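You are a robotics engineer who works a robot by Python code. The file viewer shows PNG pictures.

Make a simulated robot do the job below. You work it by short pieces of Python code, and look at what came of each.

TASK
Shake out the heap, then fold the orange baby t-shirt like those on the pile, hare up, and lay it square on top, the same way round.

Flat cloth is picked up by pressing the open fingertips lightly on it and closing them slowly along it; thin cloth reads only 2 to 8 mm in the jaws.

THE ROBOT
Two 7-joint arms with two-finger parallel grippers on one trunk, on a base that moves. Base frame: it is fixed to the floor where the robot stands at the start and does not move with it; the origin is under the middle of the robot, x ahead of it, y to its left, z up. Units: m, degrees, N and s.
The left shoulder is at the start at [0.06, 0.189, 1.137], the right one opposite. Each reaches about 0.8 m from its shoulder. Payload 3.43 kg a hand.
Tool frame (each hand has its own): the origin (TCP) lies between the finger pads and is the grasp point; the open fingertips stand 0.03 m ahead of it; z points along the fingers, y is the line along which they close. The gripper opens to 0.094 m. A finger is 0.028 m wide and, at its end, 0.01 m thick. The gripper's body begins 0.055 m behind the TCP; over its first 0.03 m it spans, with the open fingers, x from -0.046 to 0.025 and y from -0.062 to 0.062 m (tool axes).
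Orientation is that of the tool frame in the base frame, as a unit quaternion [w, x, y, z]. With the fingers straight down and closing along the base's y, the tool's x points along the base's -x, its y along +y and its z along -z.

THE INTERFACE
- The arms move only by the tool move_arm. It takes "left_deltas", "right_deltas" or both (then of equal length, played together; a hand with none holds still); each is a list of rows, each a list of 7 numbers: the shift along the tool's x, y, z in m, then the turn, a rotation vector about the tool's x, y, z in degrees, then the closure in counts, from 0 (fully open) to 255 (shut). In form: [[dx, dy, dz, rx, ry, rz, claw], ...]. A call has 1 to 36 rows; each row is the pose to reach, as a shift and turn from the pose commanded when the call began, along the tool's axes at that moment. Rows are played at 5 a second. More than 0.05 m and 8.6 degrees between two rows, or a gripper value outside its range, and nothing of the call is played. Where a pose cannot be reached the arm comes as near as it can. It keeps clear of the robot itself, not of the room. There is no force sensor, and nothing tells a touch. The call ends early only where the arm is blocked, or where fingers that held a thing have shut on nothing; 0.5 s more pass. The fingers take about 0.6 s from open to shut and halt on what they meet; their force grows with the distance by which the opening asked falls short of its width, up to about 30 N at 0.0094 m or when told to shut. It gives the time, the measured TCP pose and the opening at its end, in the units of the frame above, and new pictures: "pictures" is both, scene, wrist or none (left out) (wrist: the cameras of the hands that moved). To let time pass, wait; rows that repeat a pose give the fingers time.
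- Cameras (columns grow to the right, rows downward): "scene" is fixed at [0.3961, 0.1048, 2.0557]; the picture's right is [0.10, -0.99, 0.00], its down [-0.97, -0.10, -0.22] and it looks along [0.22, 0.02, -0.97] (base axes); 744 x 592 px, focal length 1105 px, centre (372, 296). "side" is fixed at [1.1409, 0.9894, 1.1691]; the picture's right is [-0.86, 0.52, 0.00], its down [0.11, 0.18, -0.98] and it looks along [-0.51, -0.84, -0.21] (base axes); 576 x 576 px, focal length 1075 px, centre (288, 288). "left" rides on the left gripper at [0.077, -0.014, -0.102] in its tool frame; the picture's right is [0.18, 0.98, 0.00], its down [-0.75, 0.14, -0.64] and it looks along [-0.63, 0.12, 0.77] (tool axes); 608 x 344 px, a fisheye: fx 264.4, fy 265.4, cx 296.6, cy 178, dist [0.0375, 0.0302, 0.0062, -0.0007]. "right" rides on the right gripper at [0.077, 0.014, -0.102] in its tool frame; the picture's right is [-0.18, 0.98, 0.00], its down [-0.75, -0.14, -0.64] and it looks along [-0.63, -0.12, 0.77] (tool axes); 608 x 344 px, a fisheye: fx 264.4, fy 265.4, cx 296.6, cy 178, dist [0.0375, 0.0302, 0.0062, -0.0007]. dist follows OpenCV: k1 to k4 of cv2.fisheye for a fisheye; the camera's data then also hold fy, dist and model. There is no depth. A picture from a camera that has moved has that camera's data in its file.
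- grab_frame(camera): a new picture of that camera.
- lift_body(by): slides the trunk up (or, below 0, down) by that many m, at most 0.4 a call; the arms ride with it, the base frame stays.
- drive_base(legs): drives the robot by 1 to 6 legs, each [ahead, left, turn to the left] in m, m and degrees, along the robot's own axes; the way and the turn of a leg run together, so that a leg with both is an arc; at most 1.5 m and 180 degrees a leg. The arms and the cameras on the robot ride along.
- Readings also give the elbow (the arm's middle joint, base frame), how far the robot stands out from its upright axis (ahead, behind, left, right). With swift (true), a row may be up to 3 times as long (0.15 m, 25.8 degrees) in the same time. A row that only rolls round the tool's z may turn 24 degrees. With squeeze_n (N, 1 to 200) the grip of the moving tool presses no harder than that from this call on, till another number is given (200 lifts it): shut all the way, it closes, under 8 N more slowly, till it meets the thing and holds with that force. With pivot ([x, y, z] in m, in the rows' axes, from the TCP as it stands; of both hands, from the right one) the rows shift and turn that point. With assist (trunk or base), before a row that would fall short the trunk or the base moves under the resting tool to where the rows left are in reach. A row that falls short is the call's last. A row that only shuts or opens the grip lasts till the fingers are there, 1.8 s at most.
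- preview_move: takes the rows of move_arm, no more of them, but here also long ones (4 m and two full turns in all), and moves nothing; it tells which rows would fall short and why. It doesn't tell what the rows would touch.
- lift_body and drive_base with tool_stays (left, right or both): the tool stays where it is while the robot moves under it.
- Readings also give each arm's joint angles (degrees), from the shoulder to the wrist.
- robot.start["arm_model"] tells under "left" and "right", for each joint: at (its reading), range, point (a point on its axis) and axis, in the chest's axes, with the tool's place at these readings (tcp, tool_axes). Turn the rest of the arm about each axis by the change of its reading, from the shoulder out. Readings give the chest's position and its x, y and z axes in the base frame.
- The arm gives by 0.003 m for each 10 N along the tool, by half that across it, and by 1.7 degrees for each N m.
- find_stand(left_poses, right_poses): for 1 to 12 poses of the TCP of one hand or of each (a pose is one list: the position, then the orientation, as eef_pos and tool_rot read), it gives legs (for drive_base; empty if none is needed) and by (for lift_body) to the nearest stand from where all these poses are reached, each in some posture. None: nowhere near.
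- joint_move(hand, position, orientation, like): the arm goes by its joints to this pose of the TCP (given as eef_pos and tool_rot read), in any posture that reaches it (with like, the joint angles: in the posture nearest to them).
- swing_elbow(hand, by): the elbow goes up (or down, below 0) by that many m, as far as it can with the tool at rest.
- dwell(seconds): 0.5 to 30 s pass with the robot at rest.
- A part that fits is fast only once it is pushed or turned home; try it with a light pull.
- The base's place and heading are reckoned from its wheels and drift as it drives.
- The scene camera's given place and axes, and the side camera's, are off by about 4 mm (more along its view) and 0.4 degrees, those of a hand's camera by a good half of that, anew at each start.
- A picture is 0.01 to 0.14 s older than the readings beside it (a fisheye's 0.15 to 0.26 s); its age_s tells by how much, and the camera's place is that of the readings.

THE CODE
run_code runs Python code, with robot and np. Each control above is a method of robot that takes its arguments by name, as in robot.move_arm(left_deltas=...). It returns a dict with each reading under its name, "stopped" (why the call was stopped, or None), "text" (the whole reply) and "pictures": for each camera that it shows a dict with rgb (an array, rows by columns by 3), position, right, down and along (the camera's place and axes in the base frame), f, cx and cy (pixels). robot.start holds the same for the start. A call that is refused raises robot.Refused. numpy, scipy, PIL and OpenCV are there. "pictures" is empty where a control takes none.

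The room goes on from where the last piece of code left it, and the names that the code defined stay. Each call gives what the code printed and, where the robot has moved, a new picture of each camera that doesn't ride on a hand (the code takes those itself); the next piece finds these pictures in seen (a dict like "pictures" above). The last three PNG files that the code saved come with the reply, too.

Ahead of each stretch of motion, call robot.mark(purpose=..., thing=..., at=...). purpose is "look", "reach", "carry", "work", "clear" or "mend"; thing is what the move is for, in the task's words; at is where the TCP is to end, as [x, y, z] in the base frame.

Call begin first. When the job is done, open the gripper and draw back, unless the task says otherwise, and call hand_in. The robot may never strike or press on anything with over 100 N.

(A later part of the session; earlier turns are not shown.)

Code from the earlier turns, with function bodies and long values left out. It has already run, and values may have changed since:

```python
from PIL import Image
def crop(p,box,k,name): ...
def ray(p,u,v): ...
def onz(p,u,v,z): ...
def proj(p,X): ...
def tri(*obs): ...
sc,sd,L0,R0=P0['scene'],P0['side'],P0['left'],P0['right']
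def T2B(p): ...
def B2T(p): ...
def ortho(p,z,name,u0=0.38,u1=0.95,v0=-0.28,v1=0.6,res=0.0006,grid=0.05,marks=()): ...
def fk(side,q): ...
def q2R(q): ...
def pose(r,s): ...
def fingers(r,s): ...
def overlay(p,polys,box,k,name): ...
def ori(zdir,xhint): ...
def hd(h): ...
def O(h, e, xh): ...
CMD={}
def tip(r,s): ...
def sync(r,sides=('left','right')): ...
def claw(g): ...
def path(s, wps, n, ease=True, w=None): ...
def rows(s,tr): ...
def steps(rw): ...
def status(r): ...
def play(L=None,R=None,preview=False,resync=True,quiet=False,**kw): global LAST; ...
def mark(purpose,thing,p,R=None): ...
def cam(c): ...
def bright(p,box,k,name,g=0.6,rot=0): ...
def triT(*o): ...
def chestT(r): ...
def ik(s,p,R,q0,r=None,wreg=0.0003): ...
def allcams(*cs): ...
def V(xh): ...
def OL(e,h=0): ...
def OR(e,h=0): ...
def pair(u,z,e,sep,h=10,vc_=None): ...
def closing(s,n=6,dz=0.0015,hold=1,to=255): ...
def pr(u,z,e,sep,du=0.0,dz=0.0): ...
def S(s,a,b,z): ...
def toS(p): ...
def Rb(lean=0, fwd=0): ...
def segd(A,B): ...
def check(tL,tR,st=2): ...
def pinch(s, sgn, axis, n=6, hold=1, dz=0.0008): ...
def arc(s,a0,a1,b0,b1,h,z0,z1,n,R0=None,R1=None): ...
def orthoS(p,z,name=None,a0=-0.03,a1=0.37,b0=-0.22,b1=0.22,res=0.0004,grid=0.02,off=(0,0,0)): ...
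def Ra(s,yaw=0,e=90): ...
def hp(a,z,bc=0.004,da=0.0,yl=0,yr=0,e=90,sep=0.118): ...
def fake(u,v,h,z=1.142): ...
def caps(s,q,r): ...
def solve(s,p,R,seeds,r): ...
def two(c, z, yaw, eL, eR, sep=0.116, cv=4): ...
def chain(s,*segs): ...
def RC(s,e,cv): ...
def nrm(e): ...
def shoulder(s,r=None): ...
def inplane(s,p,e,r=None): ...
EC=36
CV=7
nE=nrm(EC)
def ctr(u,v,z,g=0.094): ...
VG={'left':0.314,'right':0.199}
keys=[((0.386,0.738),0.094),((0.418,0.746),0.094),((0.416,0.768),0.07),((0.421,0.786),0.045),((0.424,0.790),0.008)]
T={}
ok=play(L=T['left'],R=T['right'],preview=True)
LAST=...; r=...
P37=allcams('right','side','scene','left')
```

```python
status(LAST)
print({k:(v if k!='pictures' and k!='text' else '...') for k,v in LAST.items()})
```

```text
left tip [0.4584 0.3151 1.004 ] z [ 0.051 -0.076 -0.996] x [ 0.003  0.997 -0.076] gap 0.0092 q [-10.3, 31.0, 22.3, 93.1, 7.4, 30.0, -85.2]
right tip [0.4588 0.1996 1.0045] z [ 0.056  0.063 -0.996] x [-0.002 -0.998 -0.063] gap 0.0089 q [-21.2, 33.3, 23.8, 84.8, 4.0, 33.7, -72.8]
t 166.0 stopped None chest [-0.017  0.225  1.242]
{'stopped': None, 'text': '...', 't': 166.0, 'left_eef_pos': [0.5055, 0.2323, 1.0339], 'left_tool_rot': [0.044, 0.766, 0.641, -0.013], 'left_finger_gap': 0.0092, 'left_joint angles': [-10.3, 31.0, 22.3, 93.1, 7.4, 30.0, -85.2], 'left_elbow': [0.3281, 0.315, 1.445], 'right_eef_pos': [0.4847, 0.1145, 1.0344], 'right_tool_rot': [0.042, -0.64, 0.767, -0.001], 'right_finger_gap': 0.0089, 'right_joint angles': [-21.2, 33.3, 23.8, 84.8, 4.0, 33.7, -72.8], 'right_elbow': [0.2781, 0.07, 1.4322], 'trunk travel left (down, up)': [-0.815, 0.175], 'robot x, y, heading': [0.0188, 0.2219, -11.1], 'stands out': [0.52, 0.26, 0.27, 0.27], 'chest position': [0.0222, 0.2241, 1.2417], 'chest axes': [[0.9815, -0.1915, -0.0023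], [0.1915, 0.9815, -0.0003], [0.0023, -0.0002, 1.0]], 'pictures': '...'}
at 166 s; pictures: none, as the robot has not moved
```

```python
P=allcams('scene','side','left','right')
Image.fromarray(P['scene']['rgb']).resize((1116,888),Image.BICUBIC).save('a.png')
Image.fromarray(P['side']['rgb']).resize((1000,1000),Image.BICUBIC).save('b.png')
im=np.vstack([P['left']['rgb'],P['right']['rgb']]);Image.fromarray(im).resize((912,1032),Image.BICUBIC).save('c.png')
```

```text
at 166 s; pictures: a.png, b.png, c.png
```

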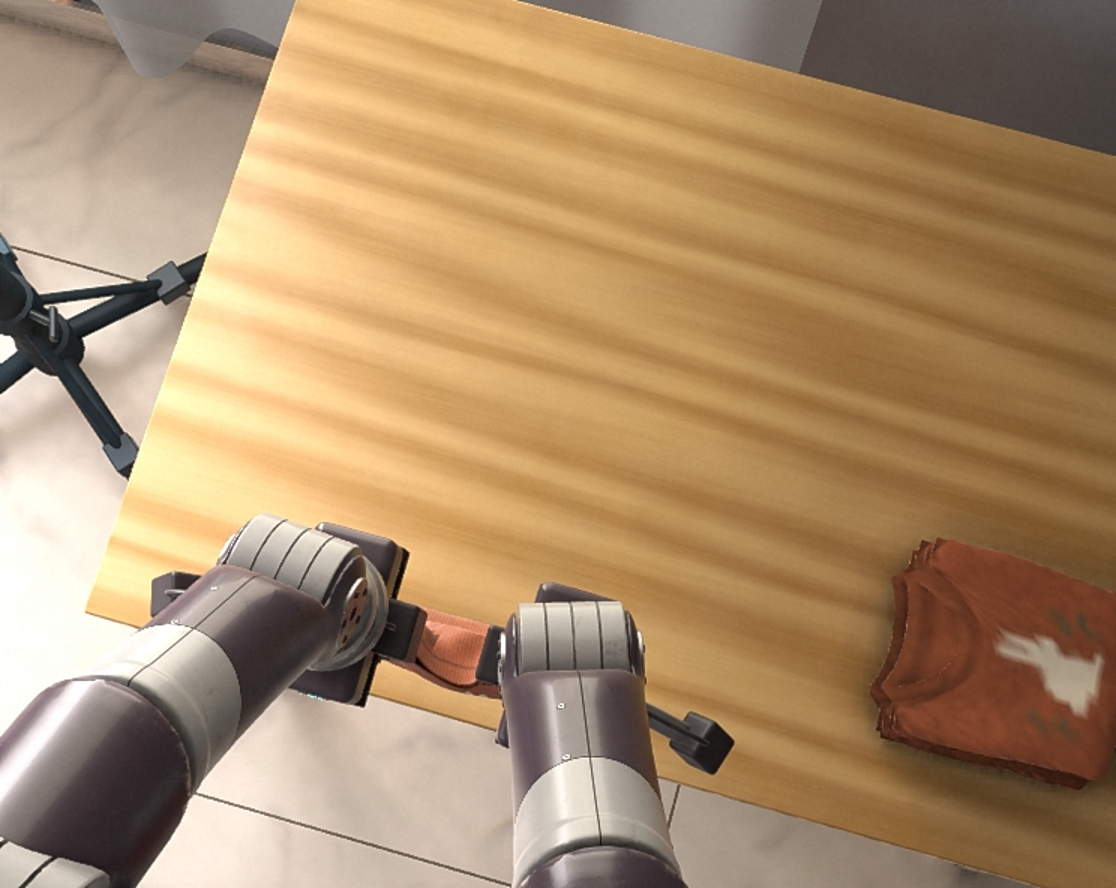

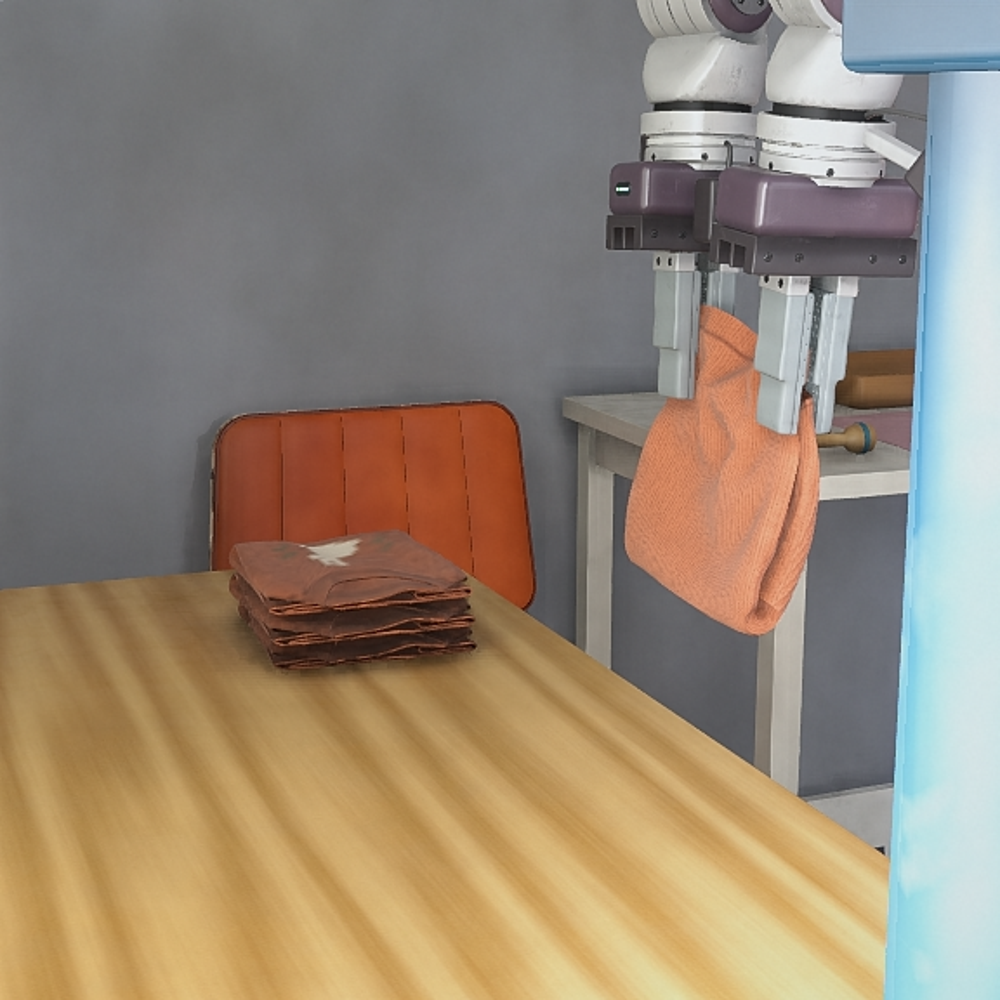

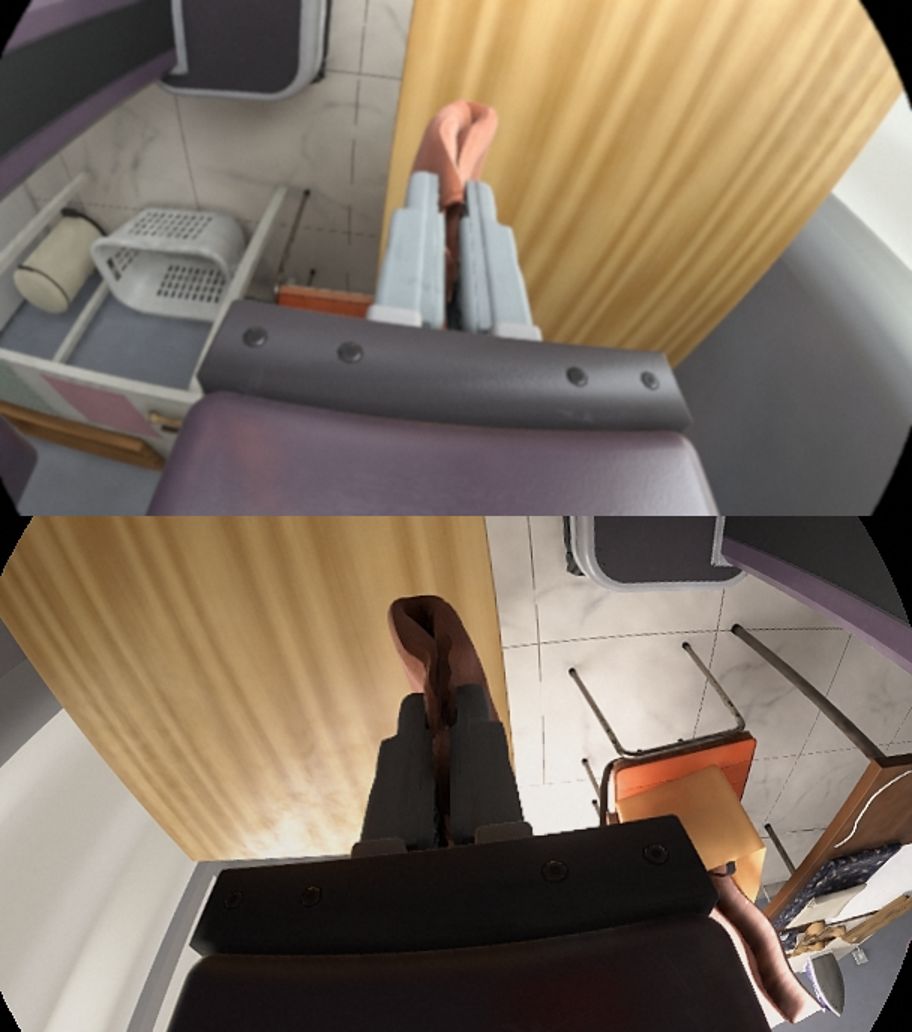

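```python
mark('carry','folded orange baby t-shirt',(0.669,0.311,1.004),CMD['left'][1])
r=robot.drive_base(legs=[[0.21,0,0]]);LAST=r;sync(r);status(r);print(r['robot x, y, heading'],r['stands out'])
P=allcams('scene','side')
overlay(P['side'],fingers(r,'left')+fingers(r,'right'),(100,60,500,460),2.5,'a.png')
overlay(P['scene'],fingers(r,'left')+fingers(r,'right'),(100,100,744,592),1.8,'b.png')
```

```text
left tip [0.67   0.3087 1.0049] z [ 0.052 -0.078 -0.996] x [ 0.009  0.997 -0.077] gap 0.0092 q [-10.3, 30.8, 22.3, 93.2, 7.4, 30.1, -85.2]
right tip [0.6699 0.193  1.0052] z [ 0.051  0.067 -0.996] x [-0.008 -0.998 -0.067] gap 0.0089 q [-21.0, 33.2, 23.8, 84.9, 4.7, 34.0, -73.6]
t 168.4 stopped None chest [0.194 0.22  1.242]
[0.2259, 0.1846, -11.0] [0.52, 0.26, 0.27, 0.27]
at 169 s; pictures: scene, side, a.png, b.png
```

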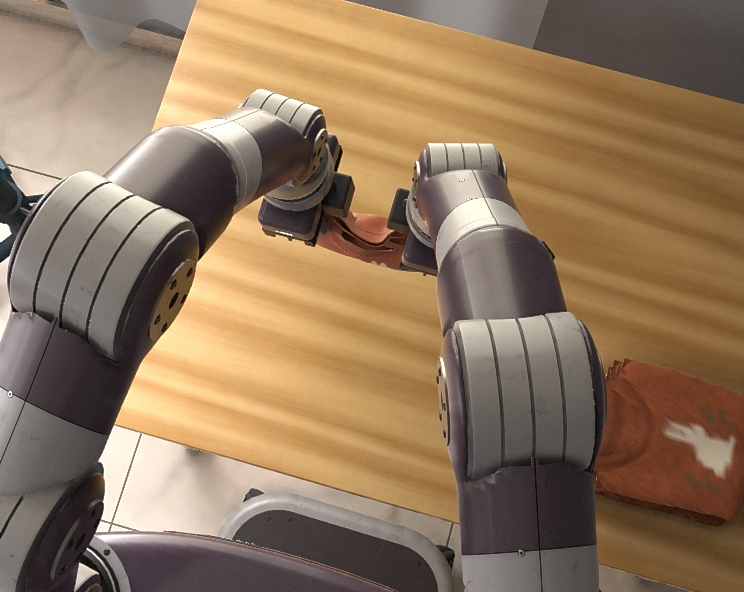

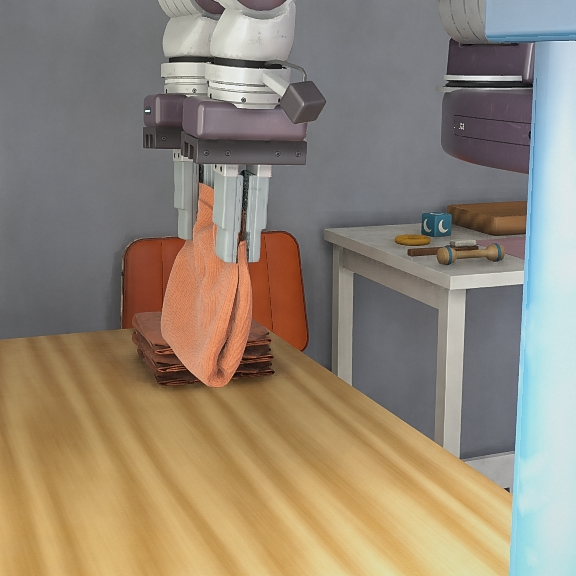

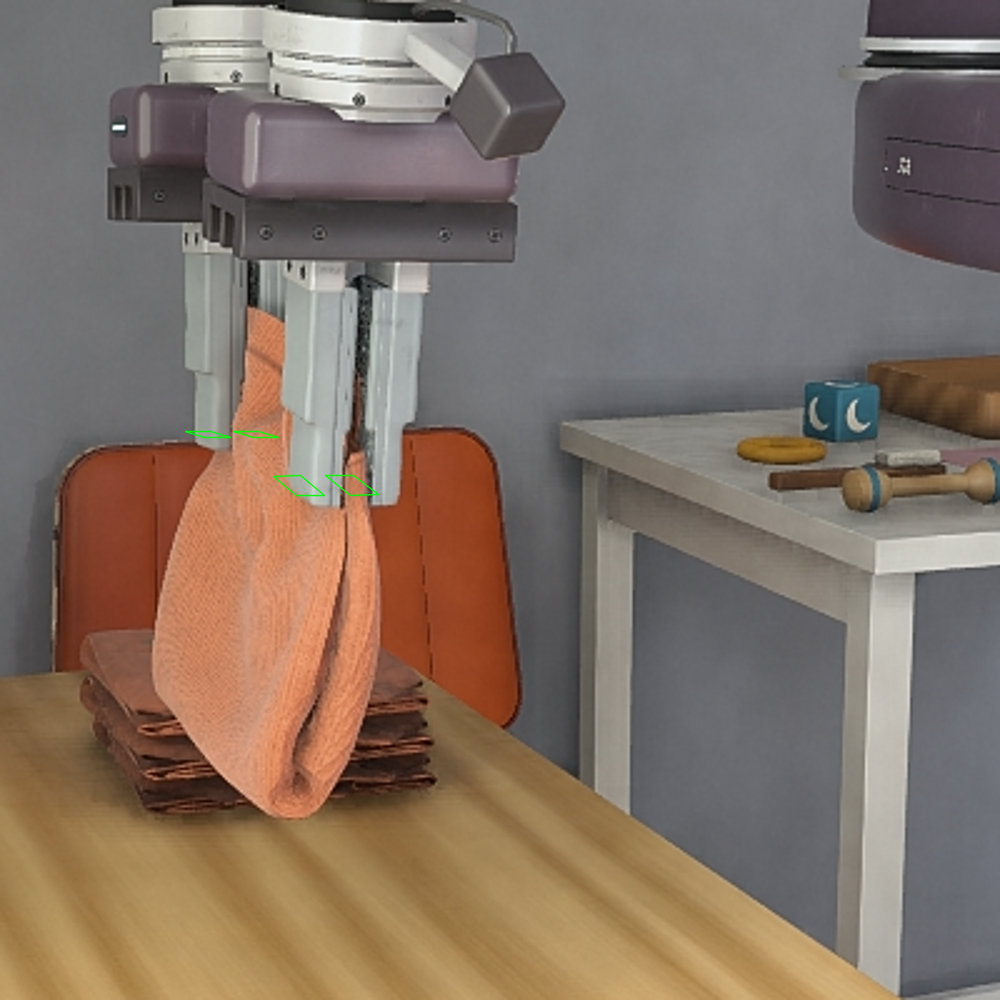

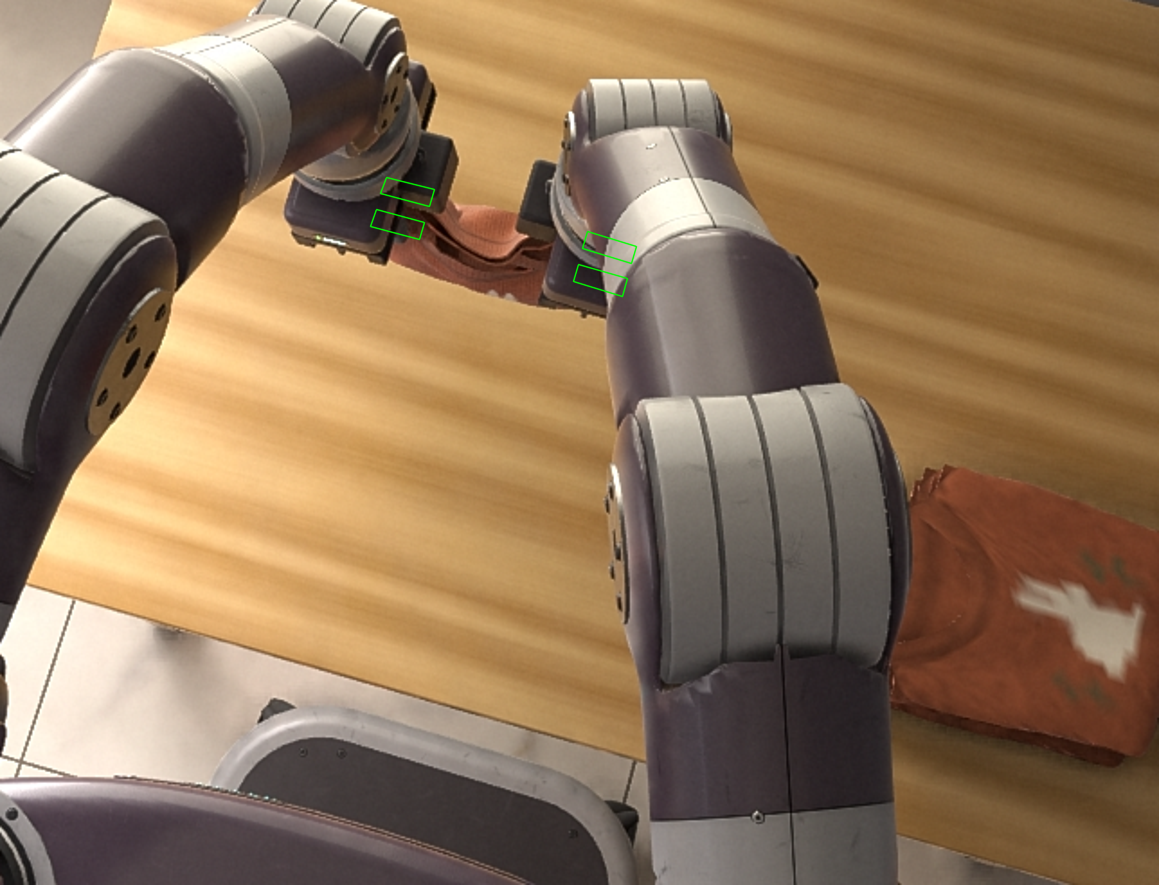

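```python
W=[two((0.63,0.17),1.0,15,90,90,0.1155),two((0.59,0.05),1.0,45,100,100,0.1155),two((0.584,-0.07),1.0,75,118,118,0.1155),two((0.584,-0.135),0.995,90,130,127,0.1155)]
w=[3,4.5,5,3]
tL=path('left',[a[0] for a in W],22,w=w);tR=path('right',[a[1] for a in W],22,w=w)
play(L=tL,R=tR,preview=True);check(tL,tR,2)
print([round(float(np.linalg.norm(a[0]-b[0])),4) for a,b in zip(tL,tR)])
```

```text
{'left_deltas': (22, (np.float64(0.0268), np.float64(5.58))), 'right_deltas': (22, (np.float64(0.0216), np.float64(5.58)))}
every row is in reach
1 [-12.9  30.2  22.8  94.5   7.3  29.1 -79.3] 0.0 [-19.   32.2  24.7  86.4   5.5  33.6 -79.5] 0.0 0.12
3 [-20.   29.1  23.4  96.9   6.7  27.8 -63.8] 0.0 [-13.7  29.7  26.5  89.7   7.   33.4 -94.1] 0.0 0.121
5 [-27.   29.3  23.   97.2   8.8  28.5 -49.2] 0.0 [  -8.8   29.3   26.7   90.3    5.3   36.2 -106.9] 0.0 0.119
7 [-33.3  30.4  22.3  96.5  13.7  29.5 -36.4] 0.0 [  -4.9   30.4   26.    89.5    0.9   40.3 -117.6] 0.0 0.12
9 [-38.9  32.8  20.9  94.   18.5  30.6 -24. ] 0.0 [  -1.7   32.    25.1   88.1   -4.2   44.  -127.3] 0.0 0.12
11 [-42.5  35.5  20.1  90.5  26.7  30.5 -17.3] 0.0 [  -0.3   34.    24.2   86.1  -12.    47.3 -132.5] 0.0 0.119
13 [-45.5  37.8  20.1  87.   36.9  28.9 -13.6] 0.0 [   0.    36.1   23.7   84.4  -20.8   49.7 -135.7] 0.0 0.118
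15 [-48.5  40.4  20.5  83.   47.3  26.5 -10.3] 0.0 [   0.3   37.5   23.9   83.5  -29.8   50.9 -138.6] 0.0 0.12
17 [-51.4  42.1  23.   77.9  60.3  22.8 -11.1] 0.0 [   0.8   37.4   25.4   84.3  -39.8   49.9 -139.2] 0.0 0.119
19 [-54.6  42.3  30.2  69.5  77.   18.5 -16.9] 0.0 [   1.6   36.4   28.3   85.8  -51.1   47.5 -136.9] 0.0 0.118
21 [-55.9  42.3  34.   64.8  84.   16.9 -19.4] 0.0 [   2.1   35.9   29.7   86.3  -56.2   46.6 -135.5] 0.0 0.119
[0.1158, 0.1161, 0.1162, 0.116, 0.1155, 0.1151, 0.1151, 0.1154, 0.1159, 0.116, 0.1152, 0.1144, 0.1143, 0.1146, 0.1152, 0.1156, 0.1155, 0.1152, 0.1152, 0.1153, 0.1155, 0.1155]
at 169 s; pictures: scene, side
```

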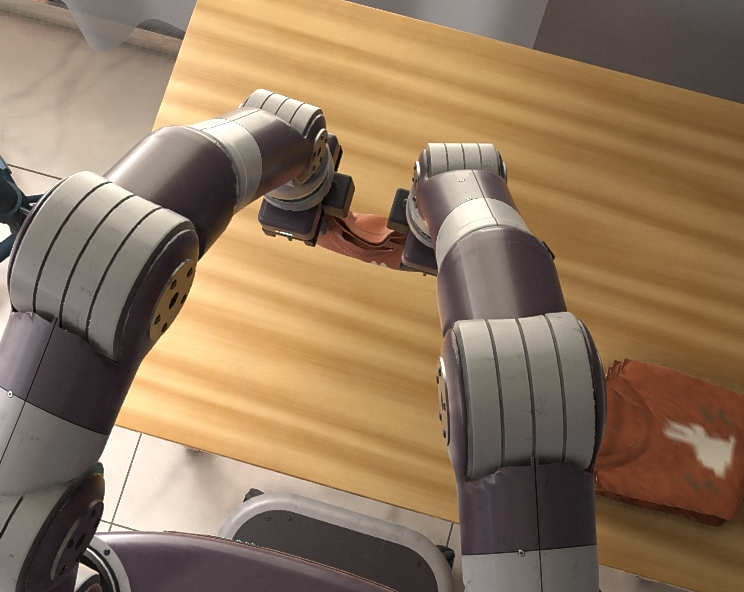

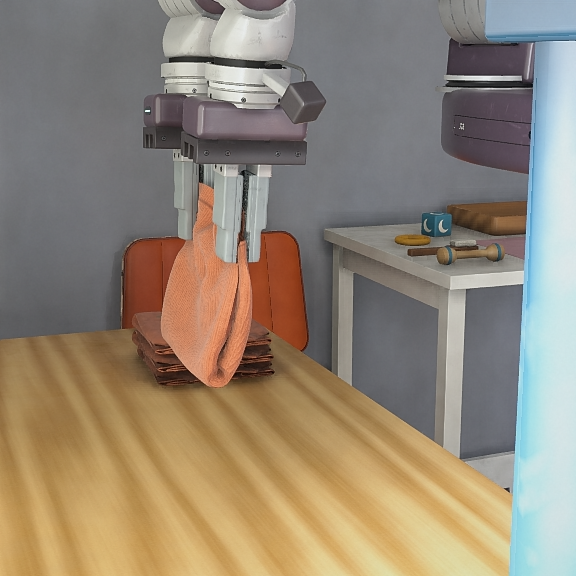

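```python
mark('carry','folded orange baby t-shirt',tL[-1][0],tL[-1][1])
r=play(L=tL,R=tR)
P=allcams('scene','side','left','right')
overlay(P['side'],fingers(r,'left')+fingers(r,'right'),(50,100,400,450),2.8,'a.png')
overlay(P['scene'],fingers(r,'left')+fingers(r,'right'),(450,250,744,592),3,'b.png')
im=np.vstack([P['left']['rgb'],P['right']['rgb']]);Image.fromarray(im).resize((1064,1204),Image.BICUBIC).save('c.png')
```

```text
left err mm [ 0.1 -0.1 -0.1] deg 0.31
right err mm [ 0.4 -0.  -0.8] deg 0.27
left tip [ 0.5263 -0.1351  0.9949] z [ 0.065 -0.641 -0.765] x [-0.998 -0.045 -0.048] gap 0.0089 q [-55.8, 42.0, 34.2, 65.0, 84.0, 17.1, -19.4]
right tip [ 0.6422 -0.135   0.9942] z [-0.069 -0.597 -0.799] x [ 0.998 -0.042 -0.054] gap 0.0085 q [2.0, 35.8, 29.5, 86.4, -55.9, 46.6, -135.5]
t 174.3 stopped None chest [0.194 0.219 1.242]
at 175 s; pictures: scene, side, a.png, b.png, c.png
```

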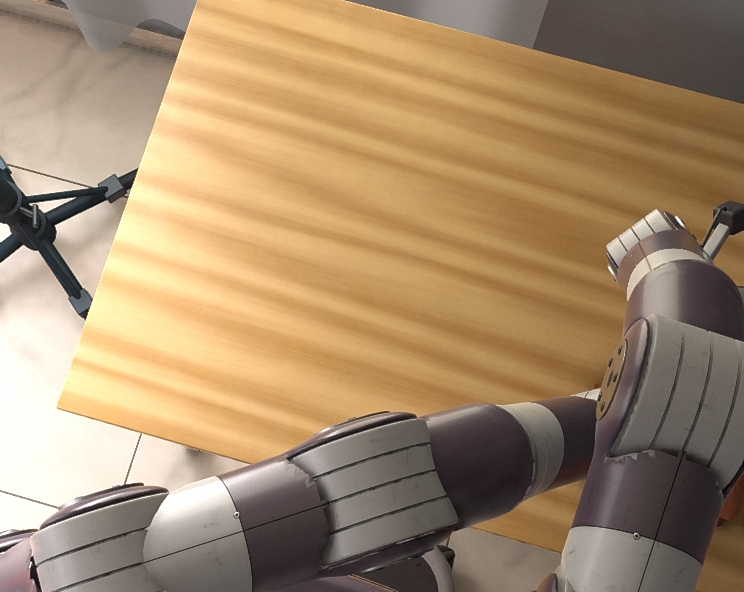

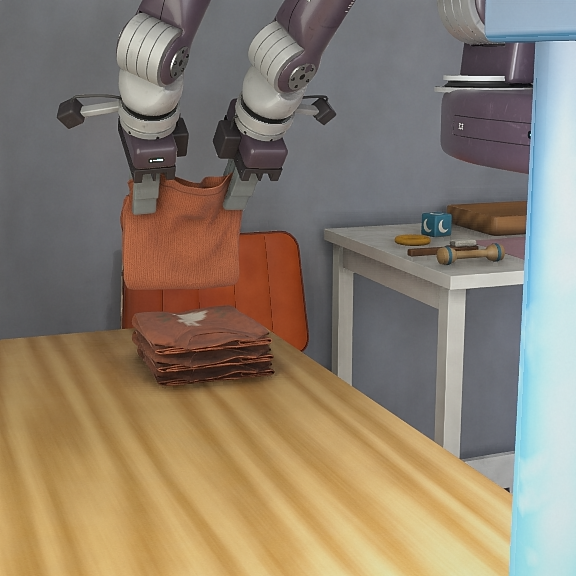

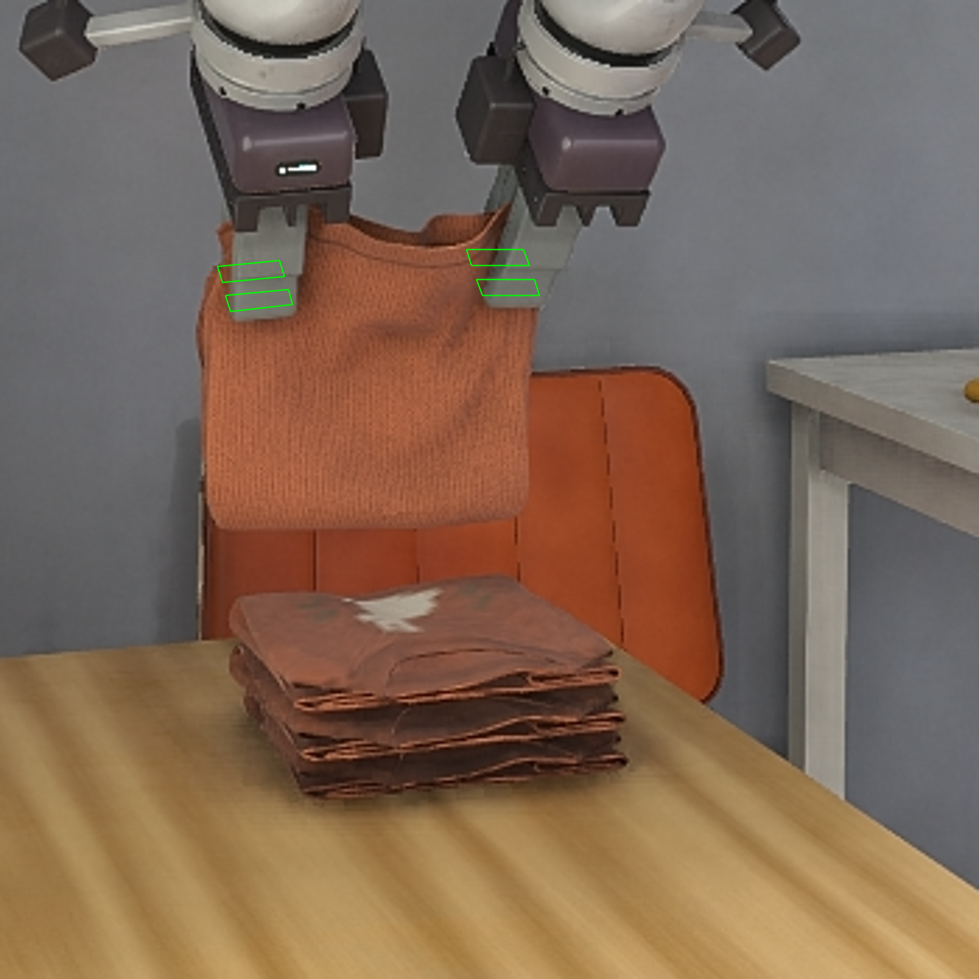

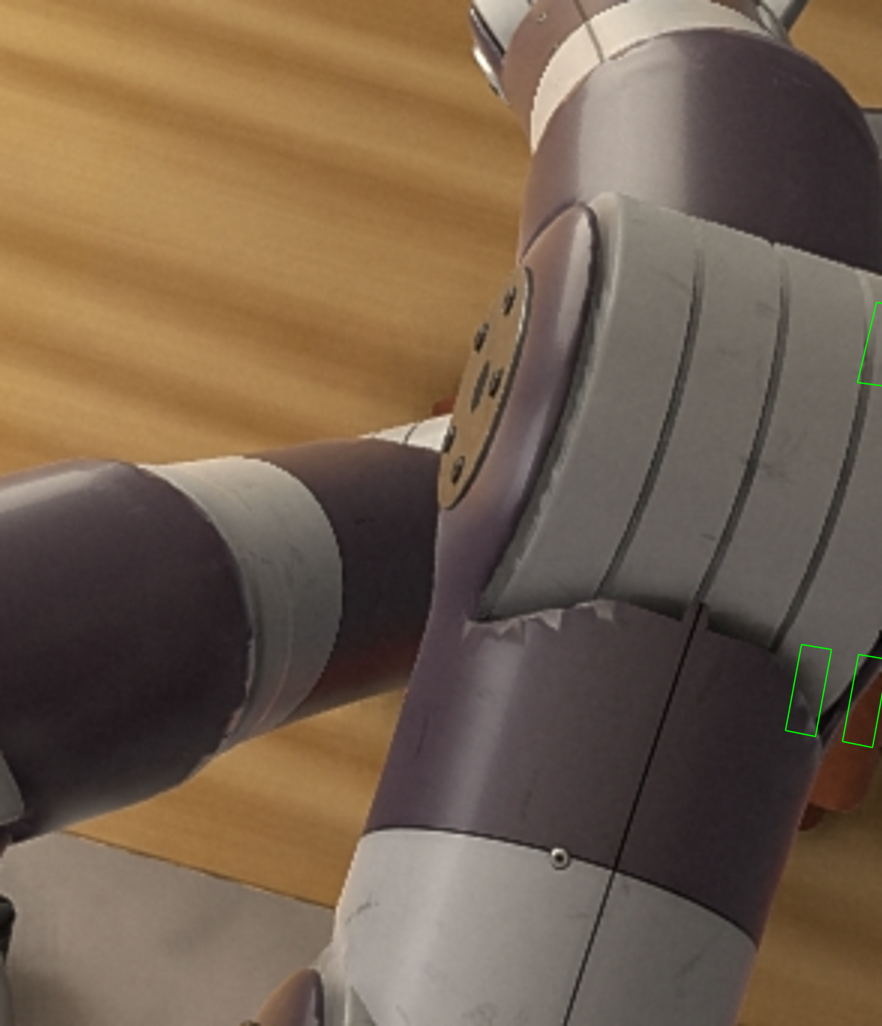

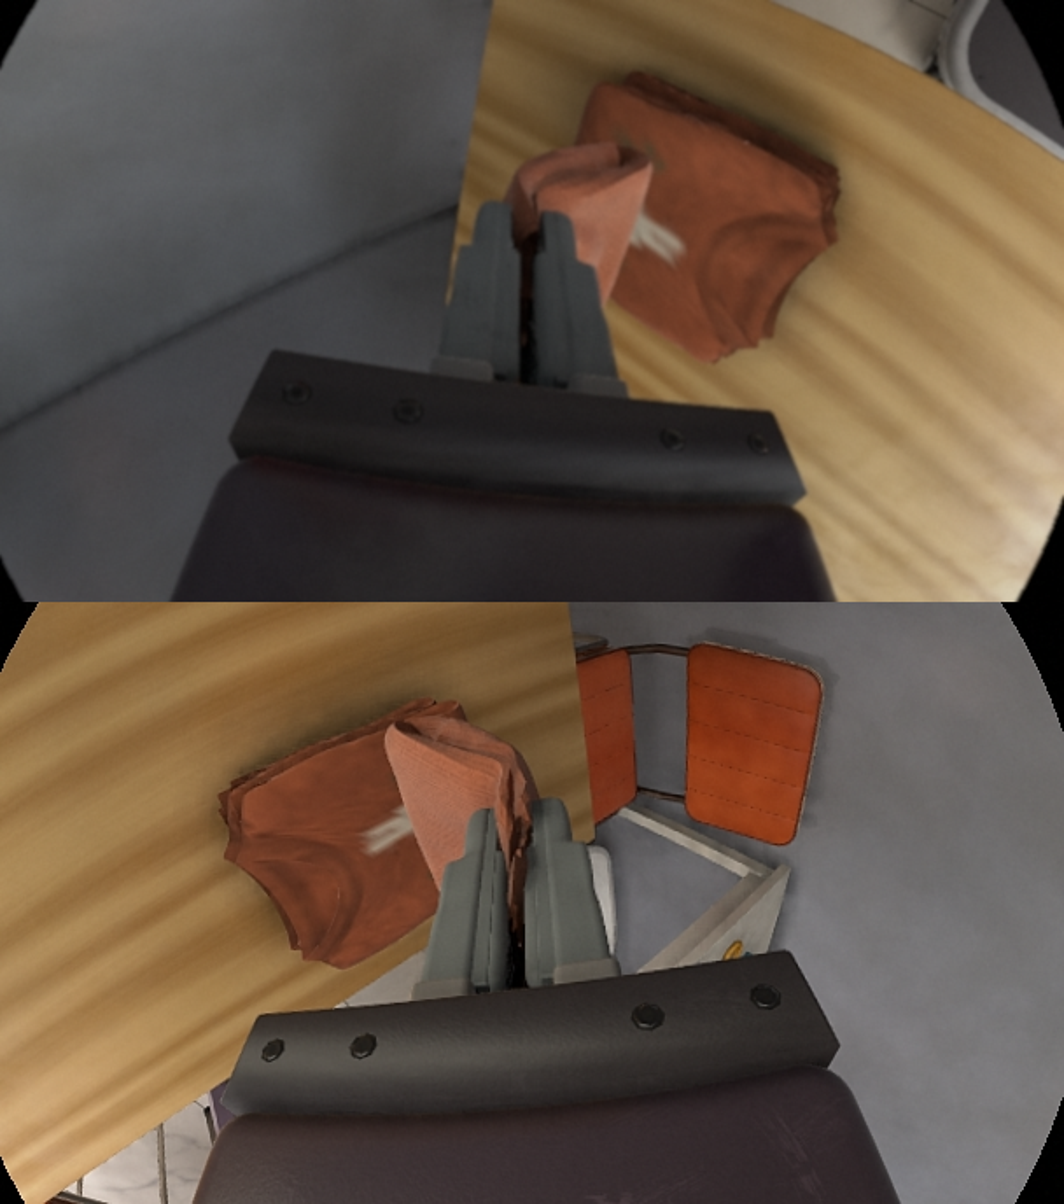

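```python
print('fold near',triT((P['left'],363,87),(P['side'],236,284)))
print('fold far',triT((P['right'],228,74),(P['side'],126.5,287)))
a=ortho(P['left'],0.843,None,0.44,0.72,-0.27,0.04,0.0005,0.02)
b=ortho(P['right'],0.843,None,0.44,0.72,-0.27,0.04,0.0005,0.02)
c=ortho(sc,0.838,None,0.44,0.72,-0.27,0.04,0.0005,0.02)
d=ortho(P['side'],0.838,None,0.44,0.72,-0.27,0.04,0.0005,0.02)
Image.fromarray(np.vstack([np.hstack([a,b]),np.hstack([c,d])])).save('a.png')
bright(P['left'],(270,20,500,220),4.5,'b.png',0.7)
bright(P['right'],(110,30,340,230),4.5,'c.png',0.7)
```

```text
fold near (array([ 0.5204, -0.148 ,  0.881 ]), [0.0064, 0.0064])
fold far (array([ 0.6593, -0.1447,  0.8859]), [0.0024, 0.0024])
at 175 s; pictures: a.png, b.png, c.png
```

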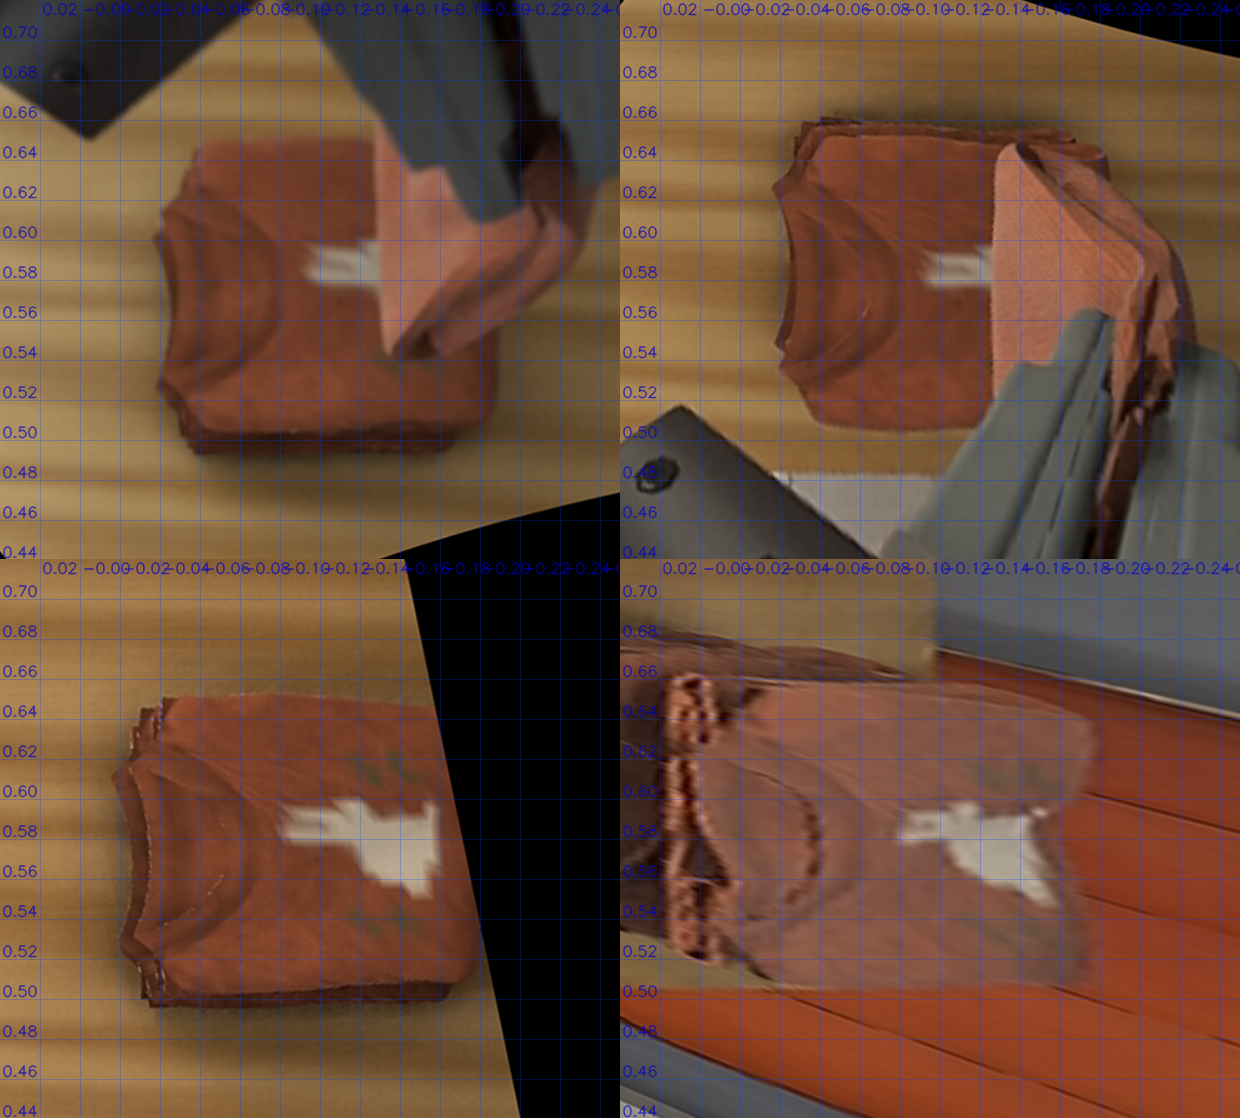

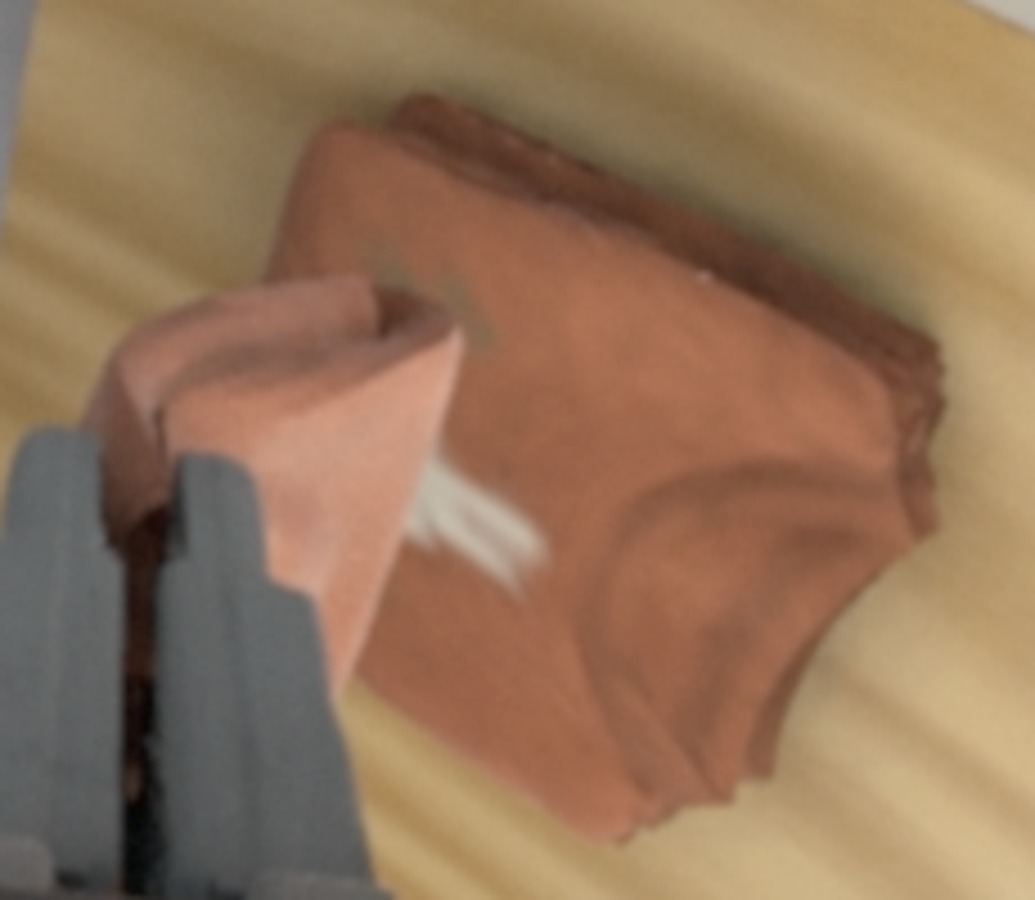

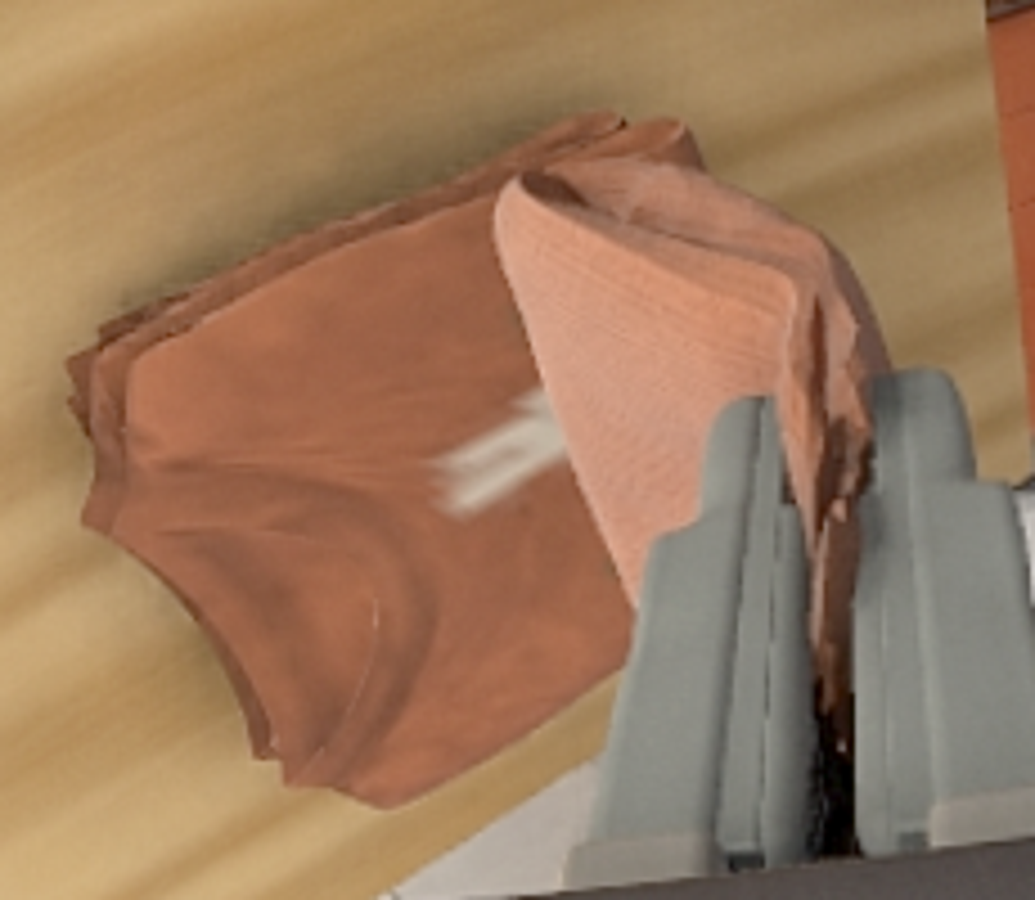

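```python
def onv(p,x,y,v):
    o,d=ray(p,x,y);o=B2T(o);d=B2T(d);return (o+d*(v-o[1])/d[1]).round(4)
print(onv(P['side'],238.5,278,-0.135),onv(P['side'],123.5,280,-0.135), onv(P['side'],240,225,-0.135),onv(P['side'],121,220,-0.135))
print(B2T(onz(P['left'],270+420/4.5,20+295/4.5,0.892)),B2T(onz(P['right'],110+530/4.5,30+175/4.5,0.892)))
uc=0.579
W=[two((uc+0.001,-0.195),0.978,90,131,128,0.1155),two((uc,-0.203),0.958,90,131,128,0.1155),two((uc,-0.165),0.936,90,132,129,0.1155),two((uc,-0.124),0.902,90,134,131,0.1155),two((uc,-0.102),0.862,90,136,133,0.1155)]
w=[4,2,3,3,3]
tL=path('left',[a[0] for a in W],20,w=w);tR=path('right',[a[1] for a in W],20,w=w)
play(L=tL,R=tR,preview=True);check(tL,tR,2)
```

```text
[ 0.5152 -0.135   0.8881] [ 0.6673 -0.135   0.8967] [ 0.5124 -0.135   0.958 ] [ 0.668  -0.135   0.9728]
[ 0.52104417 -0.14733835  0.892     ] [ 0.66305615 -0.14382601  0.892     ]
{'left_deltas': (20, (np.float64(0.0164), np.float64(0.57))), 'right_deltas': (20, (np.float64(0.0164), np.float64(0.57)))}
every row is in reach
1 [-56.7  45.8  29.8  64.2  81.1  16.8 -15.6] 0.0 [   3.9   36.2   29.6   86.1  -57.4   45.9 -136. ] 0.0 0.118
3 [-58.5  54.   21.5  62.   74.9  16.1  -7.6] 0.0 [   7.7   37.3   30.1   85.   -60.7   44.6 -136.4] 0.0 0.117
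5 [-59.6  59.5  17.2  59.4  71.8  15.8  -3.5] 0.0 [   9.8   38.9   30.7   83.6  -63.4   43.7 -135.6] 0.0 0.119
7 [-60.1  63.8  15.7  56.4  71.2  15.5  -2.5] 0.0 [  10.8   41.4   31.6   81.7  -65.5   42.7 -134. ] 0.0 0.119
9 [-59.3  59.4  26.2  52.4  80.1  15.6 -12.2] 0.0 [   8.7   42.9   32.6   80.8  -66.    43.2 -130.9] 0.0 0.12
11 [-57.6  51.9  41.8  46.8  90.4  16.7 -24. ] 0.0 [   4.7   44.5   33.6   79.9  -65.3   44.4 -127.2] 0.0 0.12
13 [-55.7  47.5  55.3  40.   98.8  18.6 -34. ] 0.0 [   0.7   47.7   34.4   77.7  -64.7   45.8 -123.3] 0.0 0.12
15 [-54.1  46.9  63.8  33.8 104.7  20.6 -41.2] 0.0 [  -2.5   51.9   34.7   74.7  -64.2   47.1 -120.2] 0.0 0.119
17 [-52.9  49.2  68.6  28.2 109.   22.4 -46.4] 0.0 [  -4.7   56.5   34.6   71.2  -63.9   48.3 -118. ] 0.0 0.119
19 [-52.5  50.9  69.6  26.  110.4  23.1 -48.2] 0.0 [  -5.4   58.6   34.4   69.6  -63.9   48.7 -117.2] 0.0 0.12
at 178 s; pictures: scene, side
```

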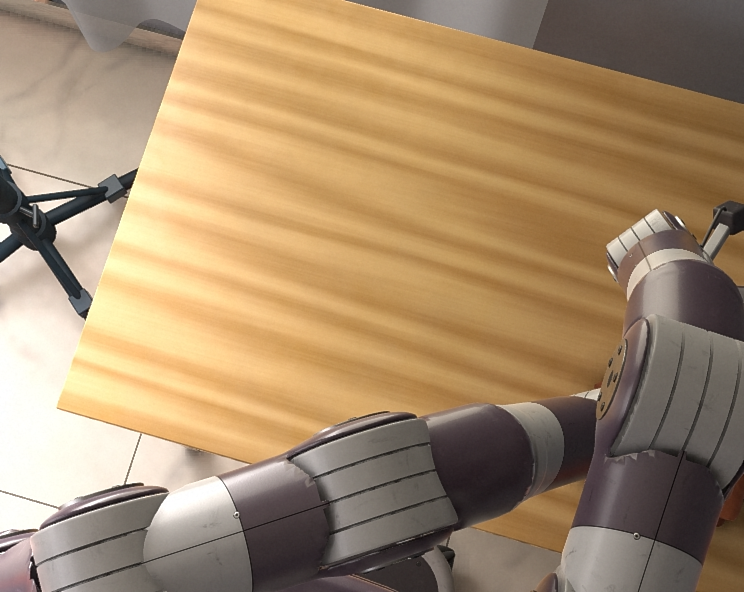

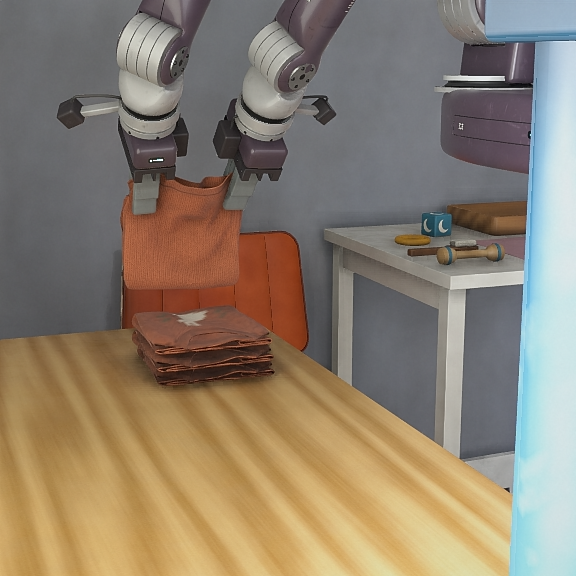

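```python
uc=0.5725
W=[two((uc+0.002,-0.193),0.975,90,131,128,0.1155),two((uc,-0.203),0.951,90,131,128,0.1155),two((uc,-0.168),0.928,90,132,129,0.1155),two((uc,-0.128),0.897,90,134,131,0.1155),two((uc,-0.105),0.864,90,136,133,0.1155)]
w=[4,2.3,3,3,3]
tL=path('left',[a[0] for a in W],18,w=w);tR=path('right',[a[1] for a in W],18,w=w)
t=play(L=tL,R=tR,preview=True)
if 'every row' in t:
    mark('carry','folded orange baby t-shirt',tL[-1][0],tL[-1][1])
    r=play(L=tL,R=tR)
    P=allcams('scene','side','left','right')
    overlay(P['side'],fingers(r,'left')+fingers(r,'right'),(80,190,340,420),4,'a.png')
    im=np.vstack([P['left']['rgb'],P['right']['rgb']]);Image.fromarray(im).resize((1064,1204),Image.BICUBIC).save('c.png')
```

```text
{'left_deltas': (18, (np.float64(0.0177), np.float64(0.66))), 'right_deltas': (18, (np.float64(0.0177), np.float64(0.66)))}
every row is in reach
left err mm [ 0.3  0.5 -0. ] deg 0.32
right err mm [-0.2 -0.1  0.3] deg 0.13
left tip [ 0.5151 -0.1045  0.864 ] z [ 0.068 -0.716 -0.694] x [-0.998 -0.046 -0.051] gap 0.0089 q [-53.6, 49.2, 68.5, 29.7, 113.7, 22.9, -51.2]
right tip [ 0.63   -0.1051  0.8643] z [-0.071 -0.682 -0.728] x [ 0.998 -0.049 -0.051] gap 0.0085 q [-5.0, 57.1, 33.7, 73.4, -65.5, 48.0, -115.3]
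t 181.8 stopped None chest [0.194 0.219 1.238]
at 183 s; pictures: scene, side, a.png, c.png
```

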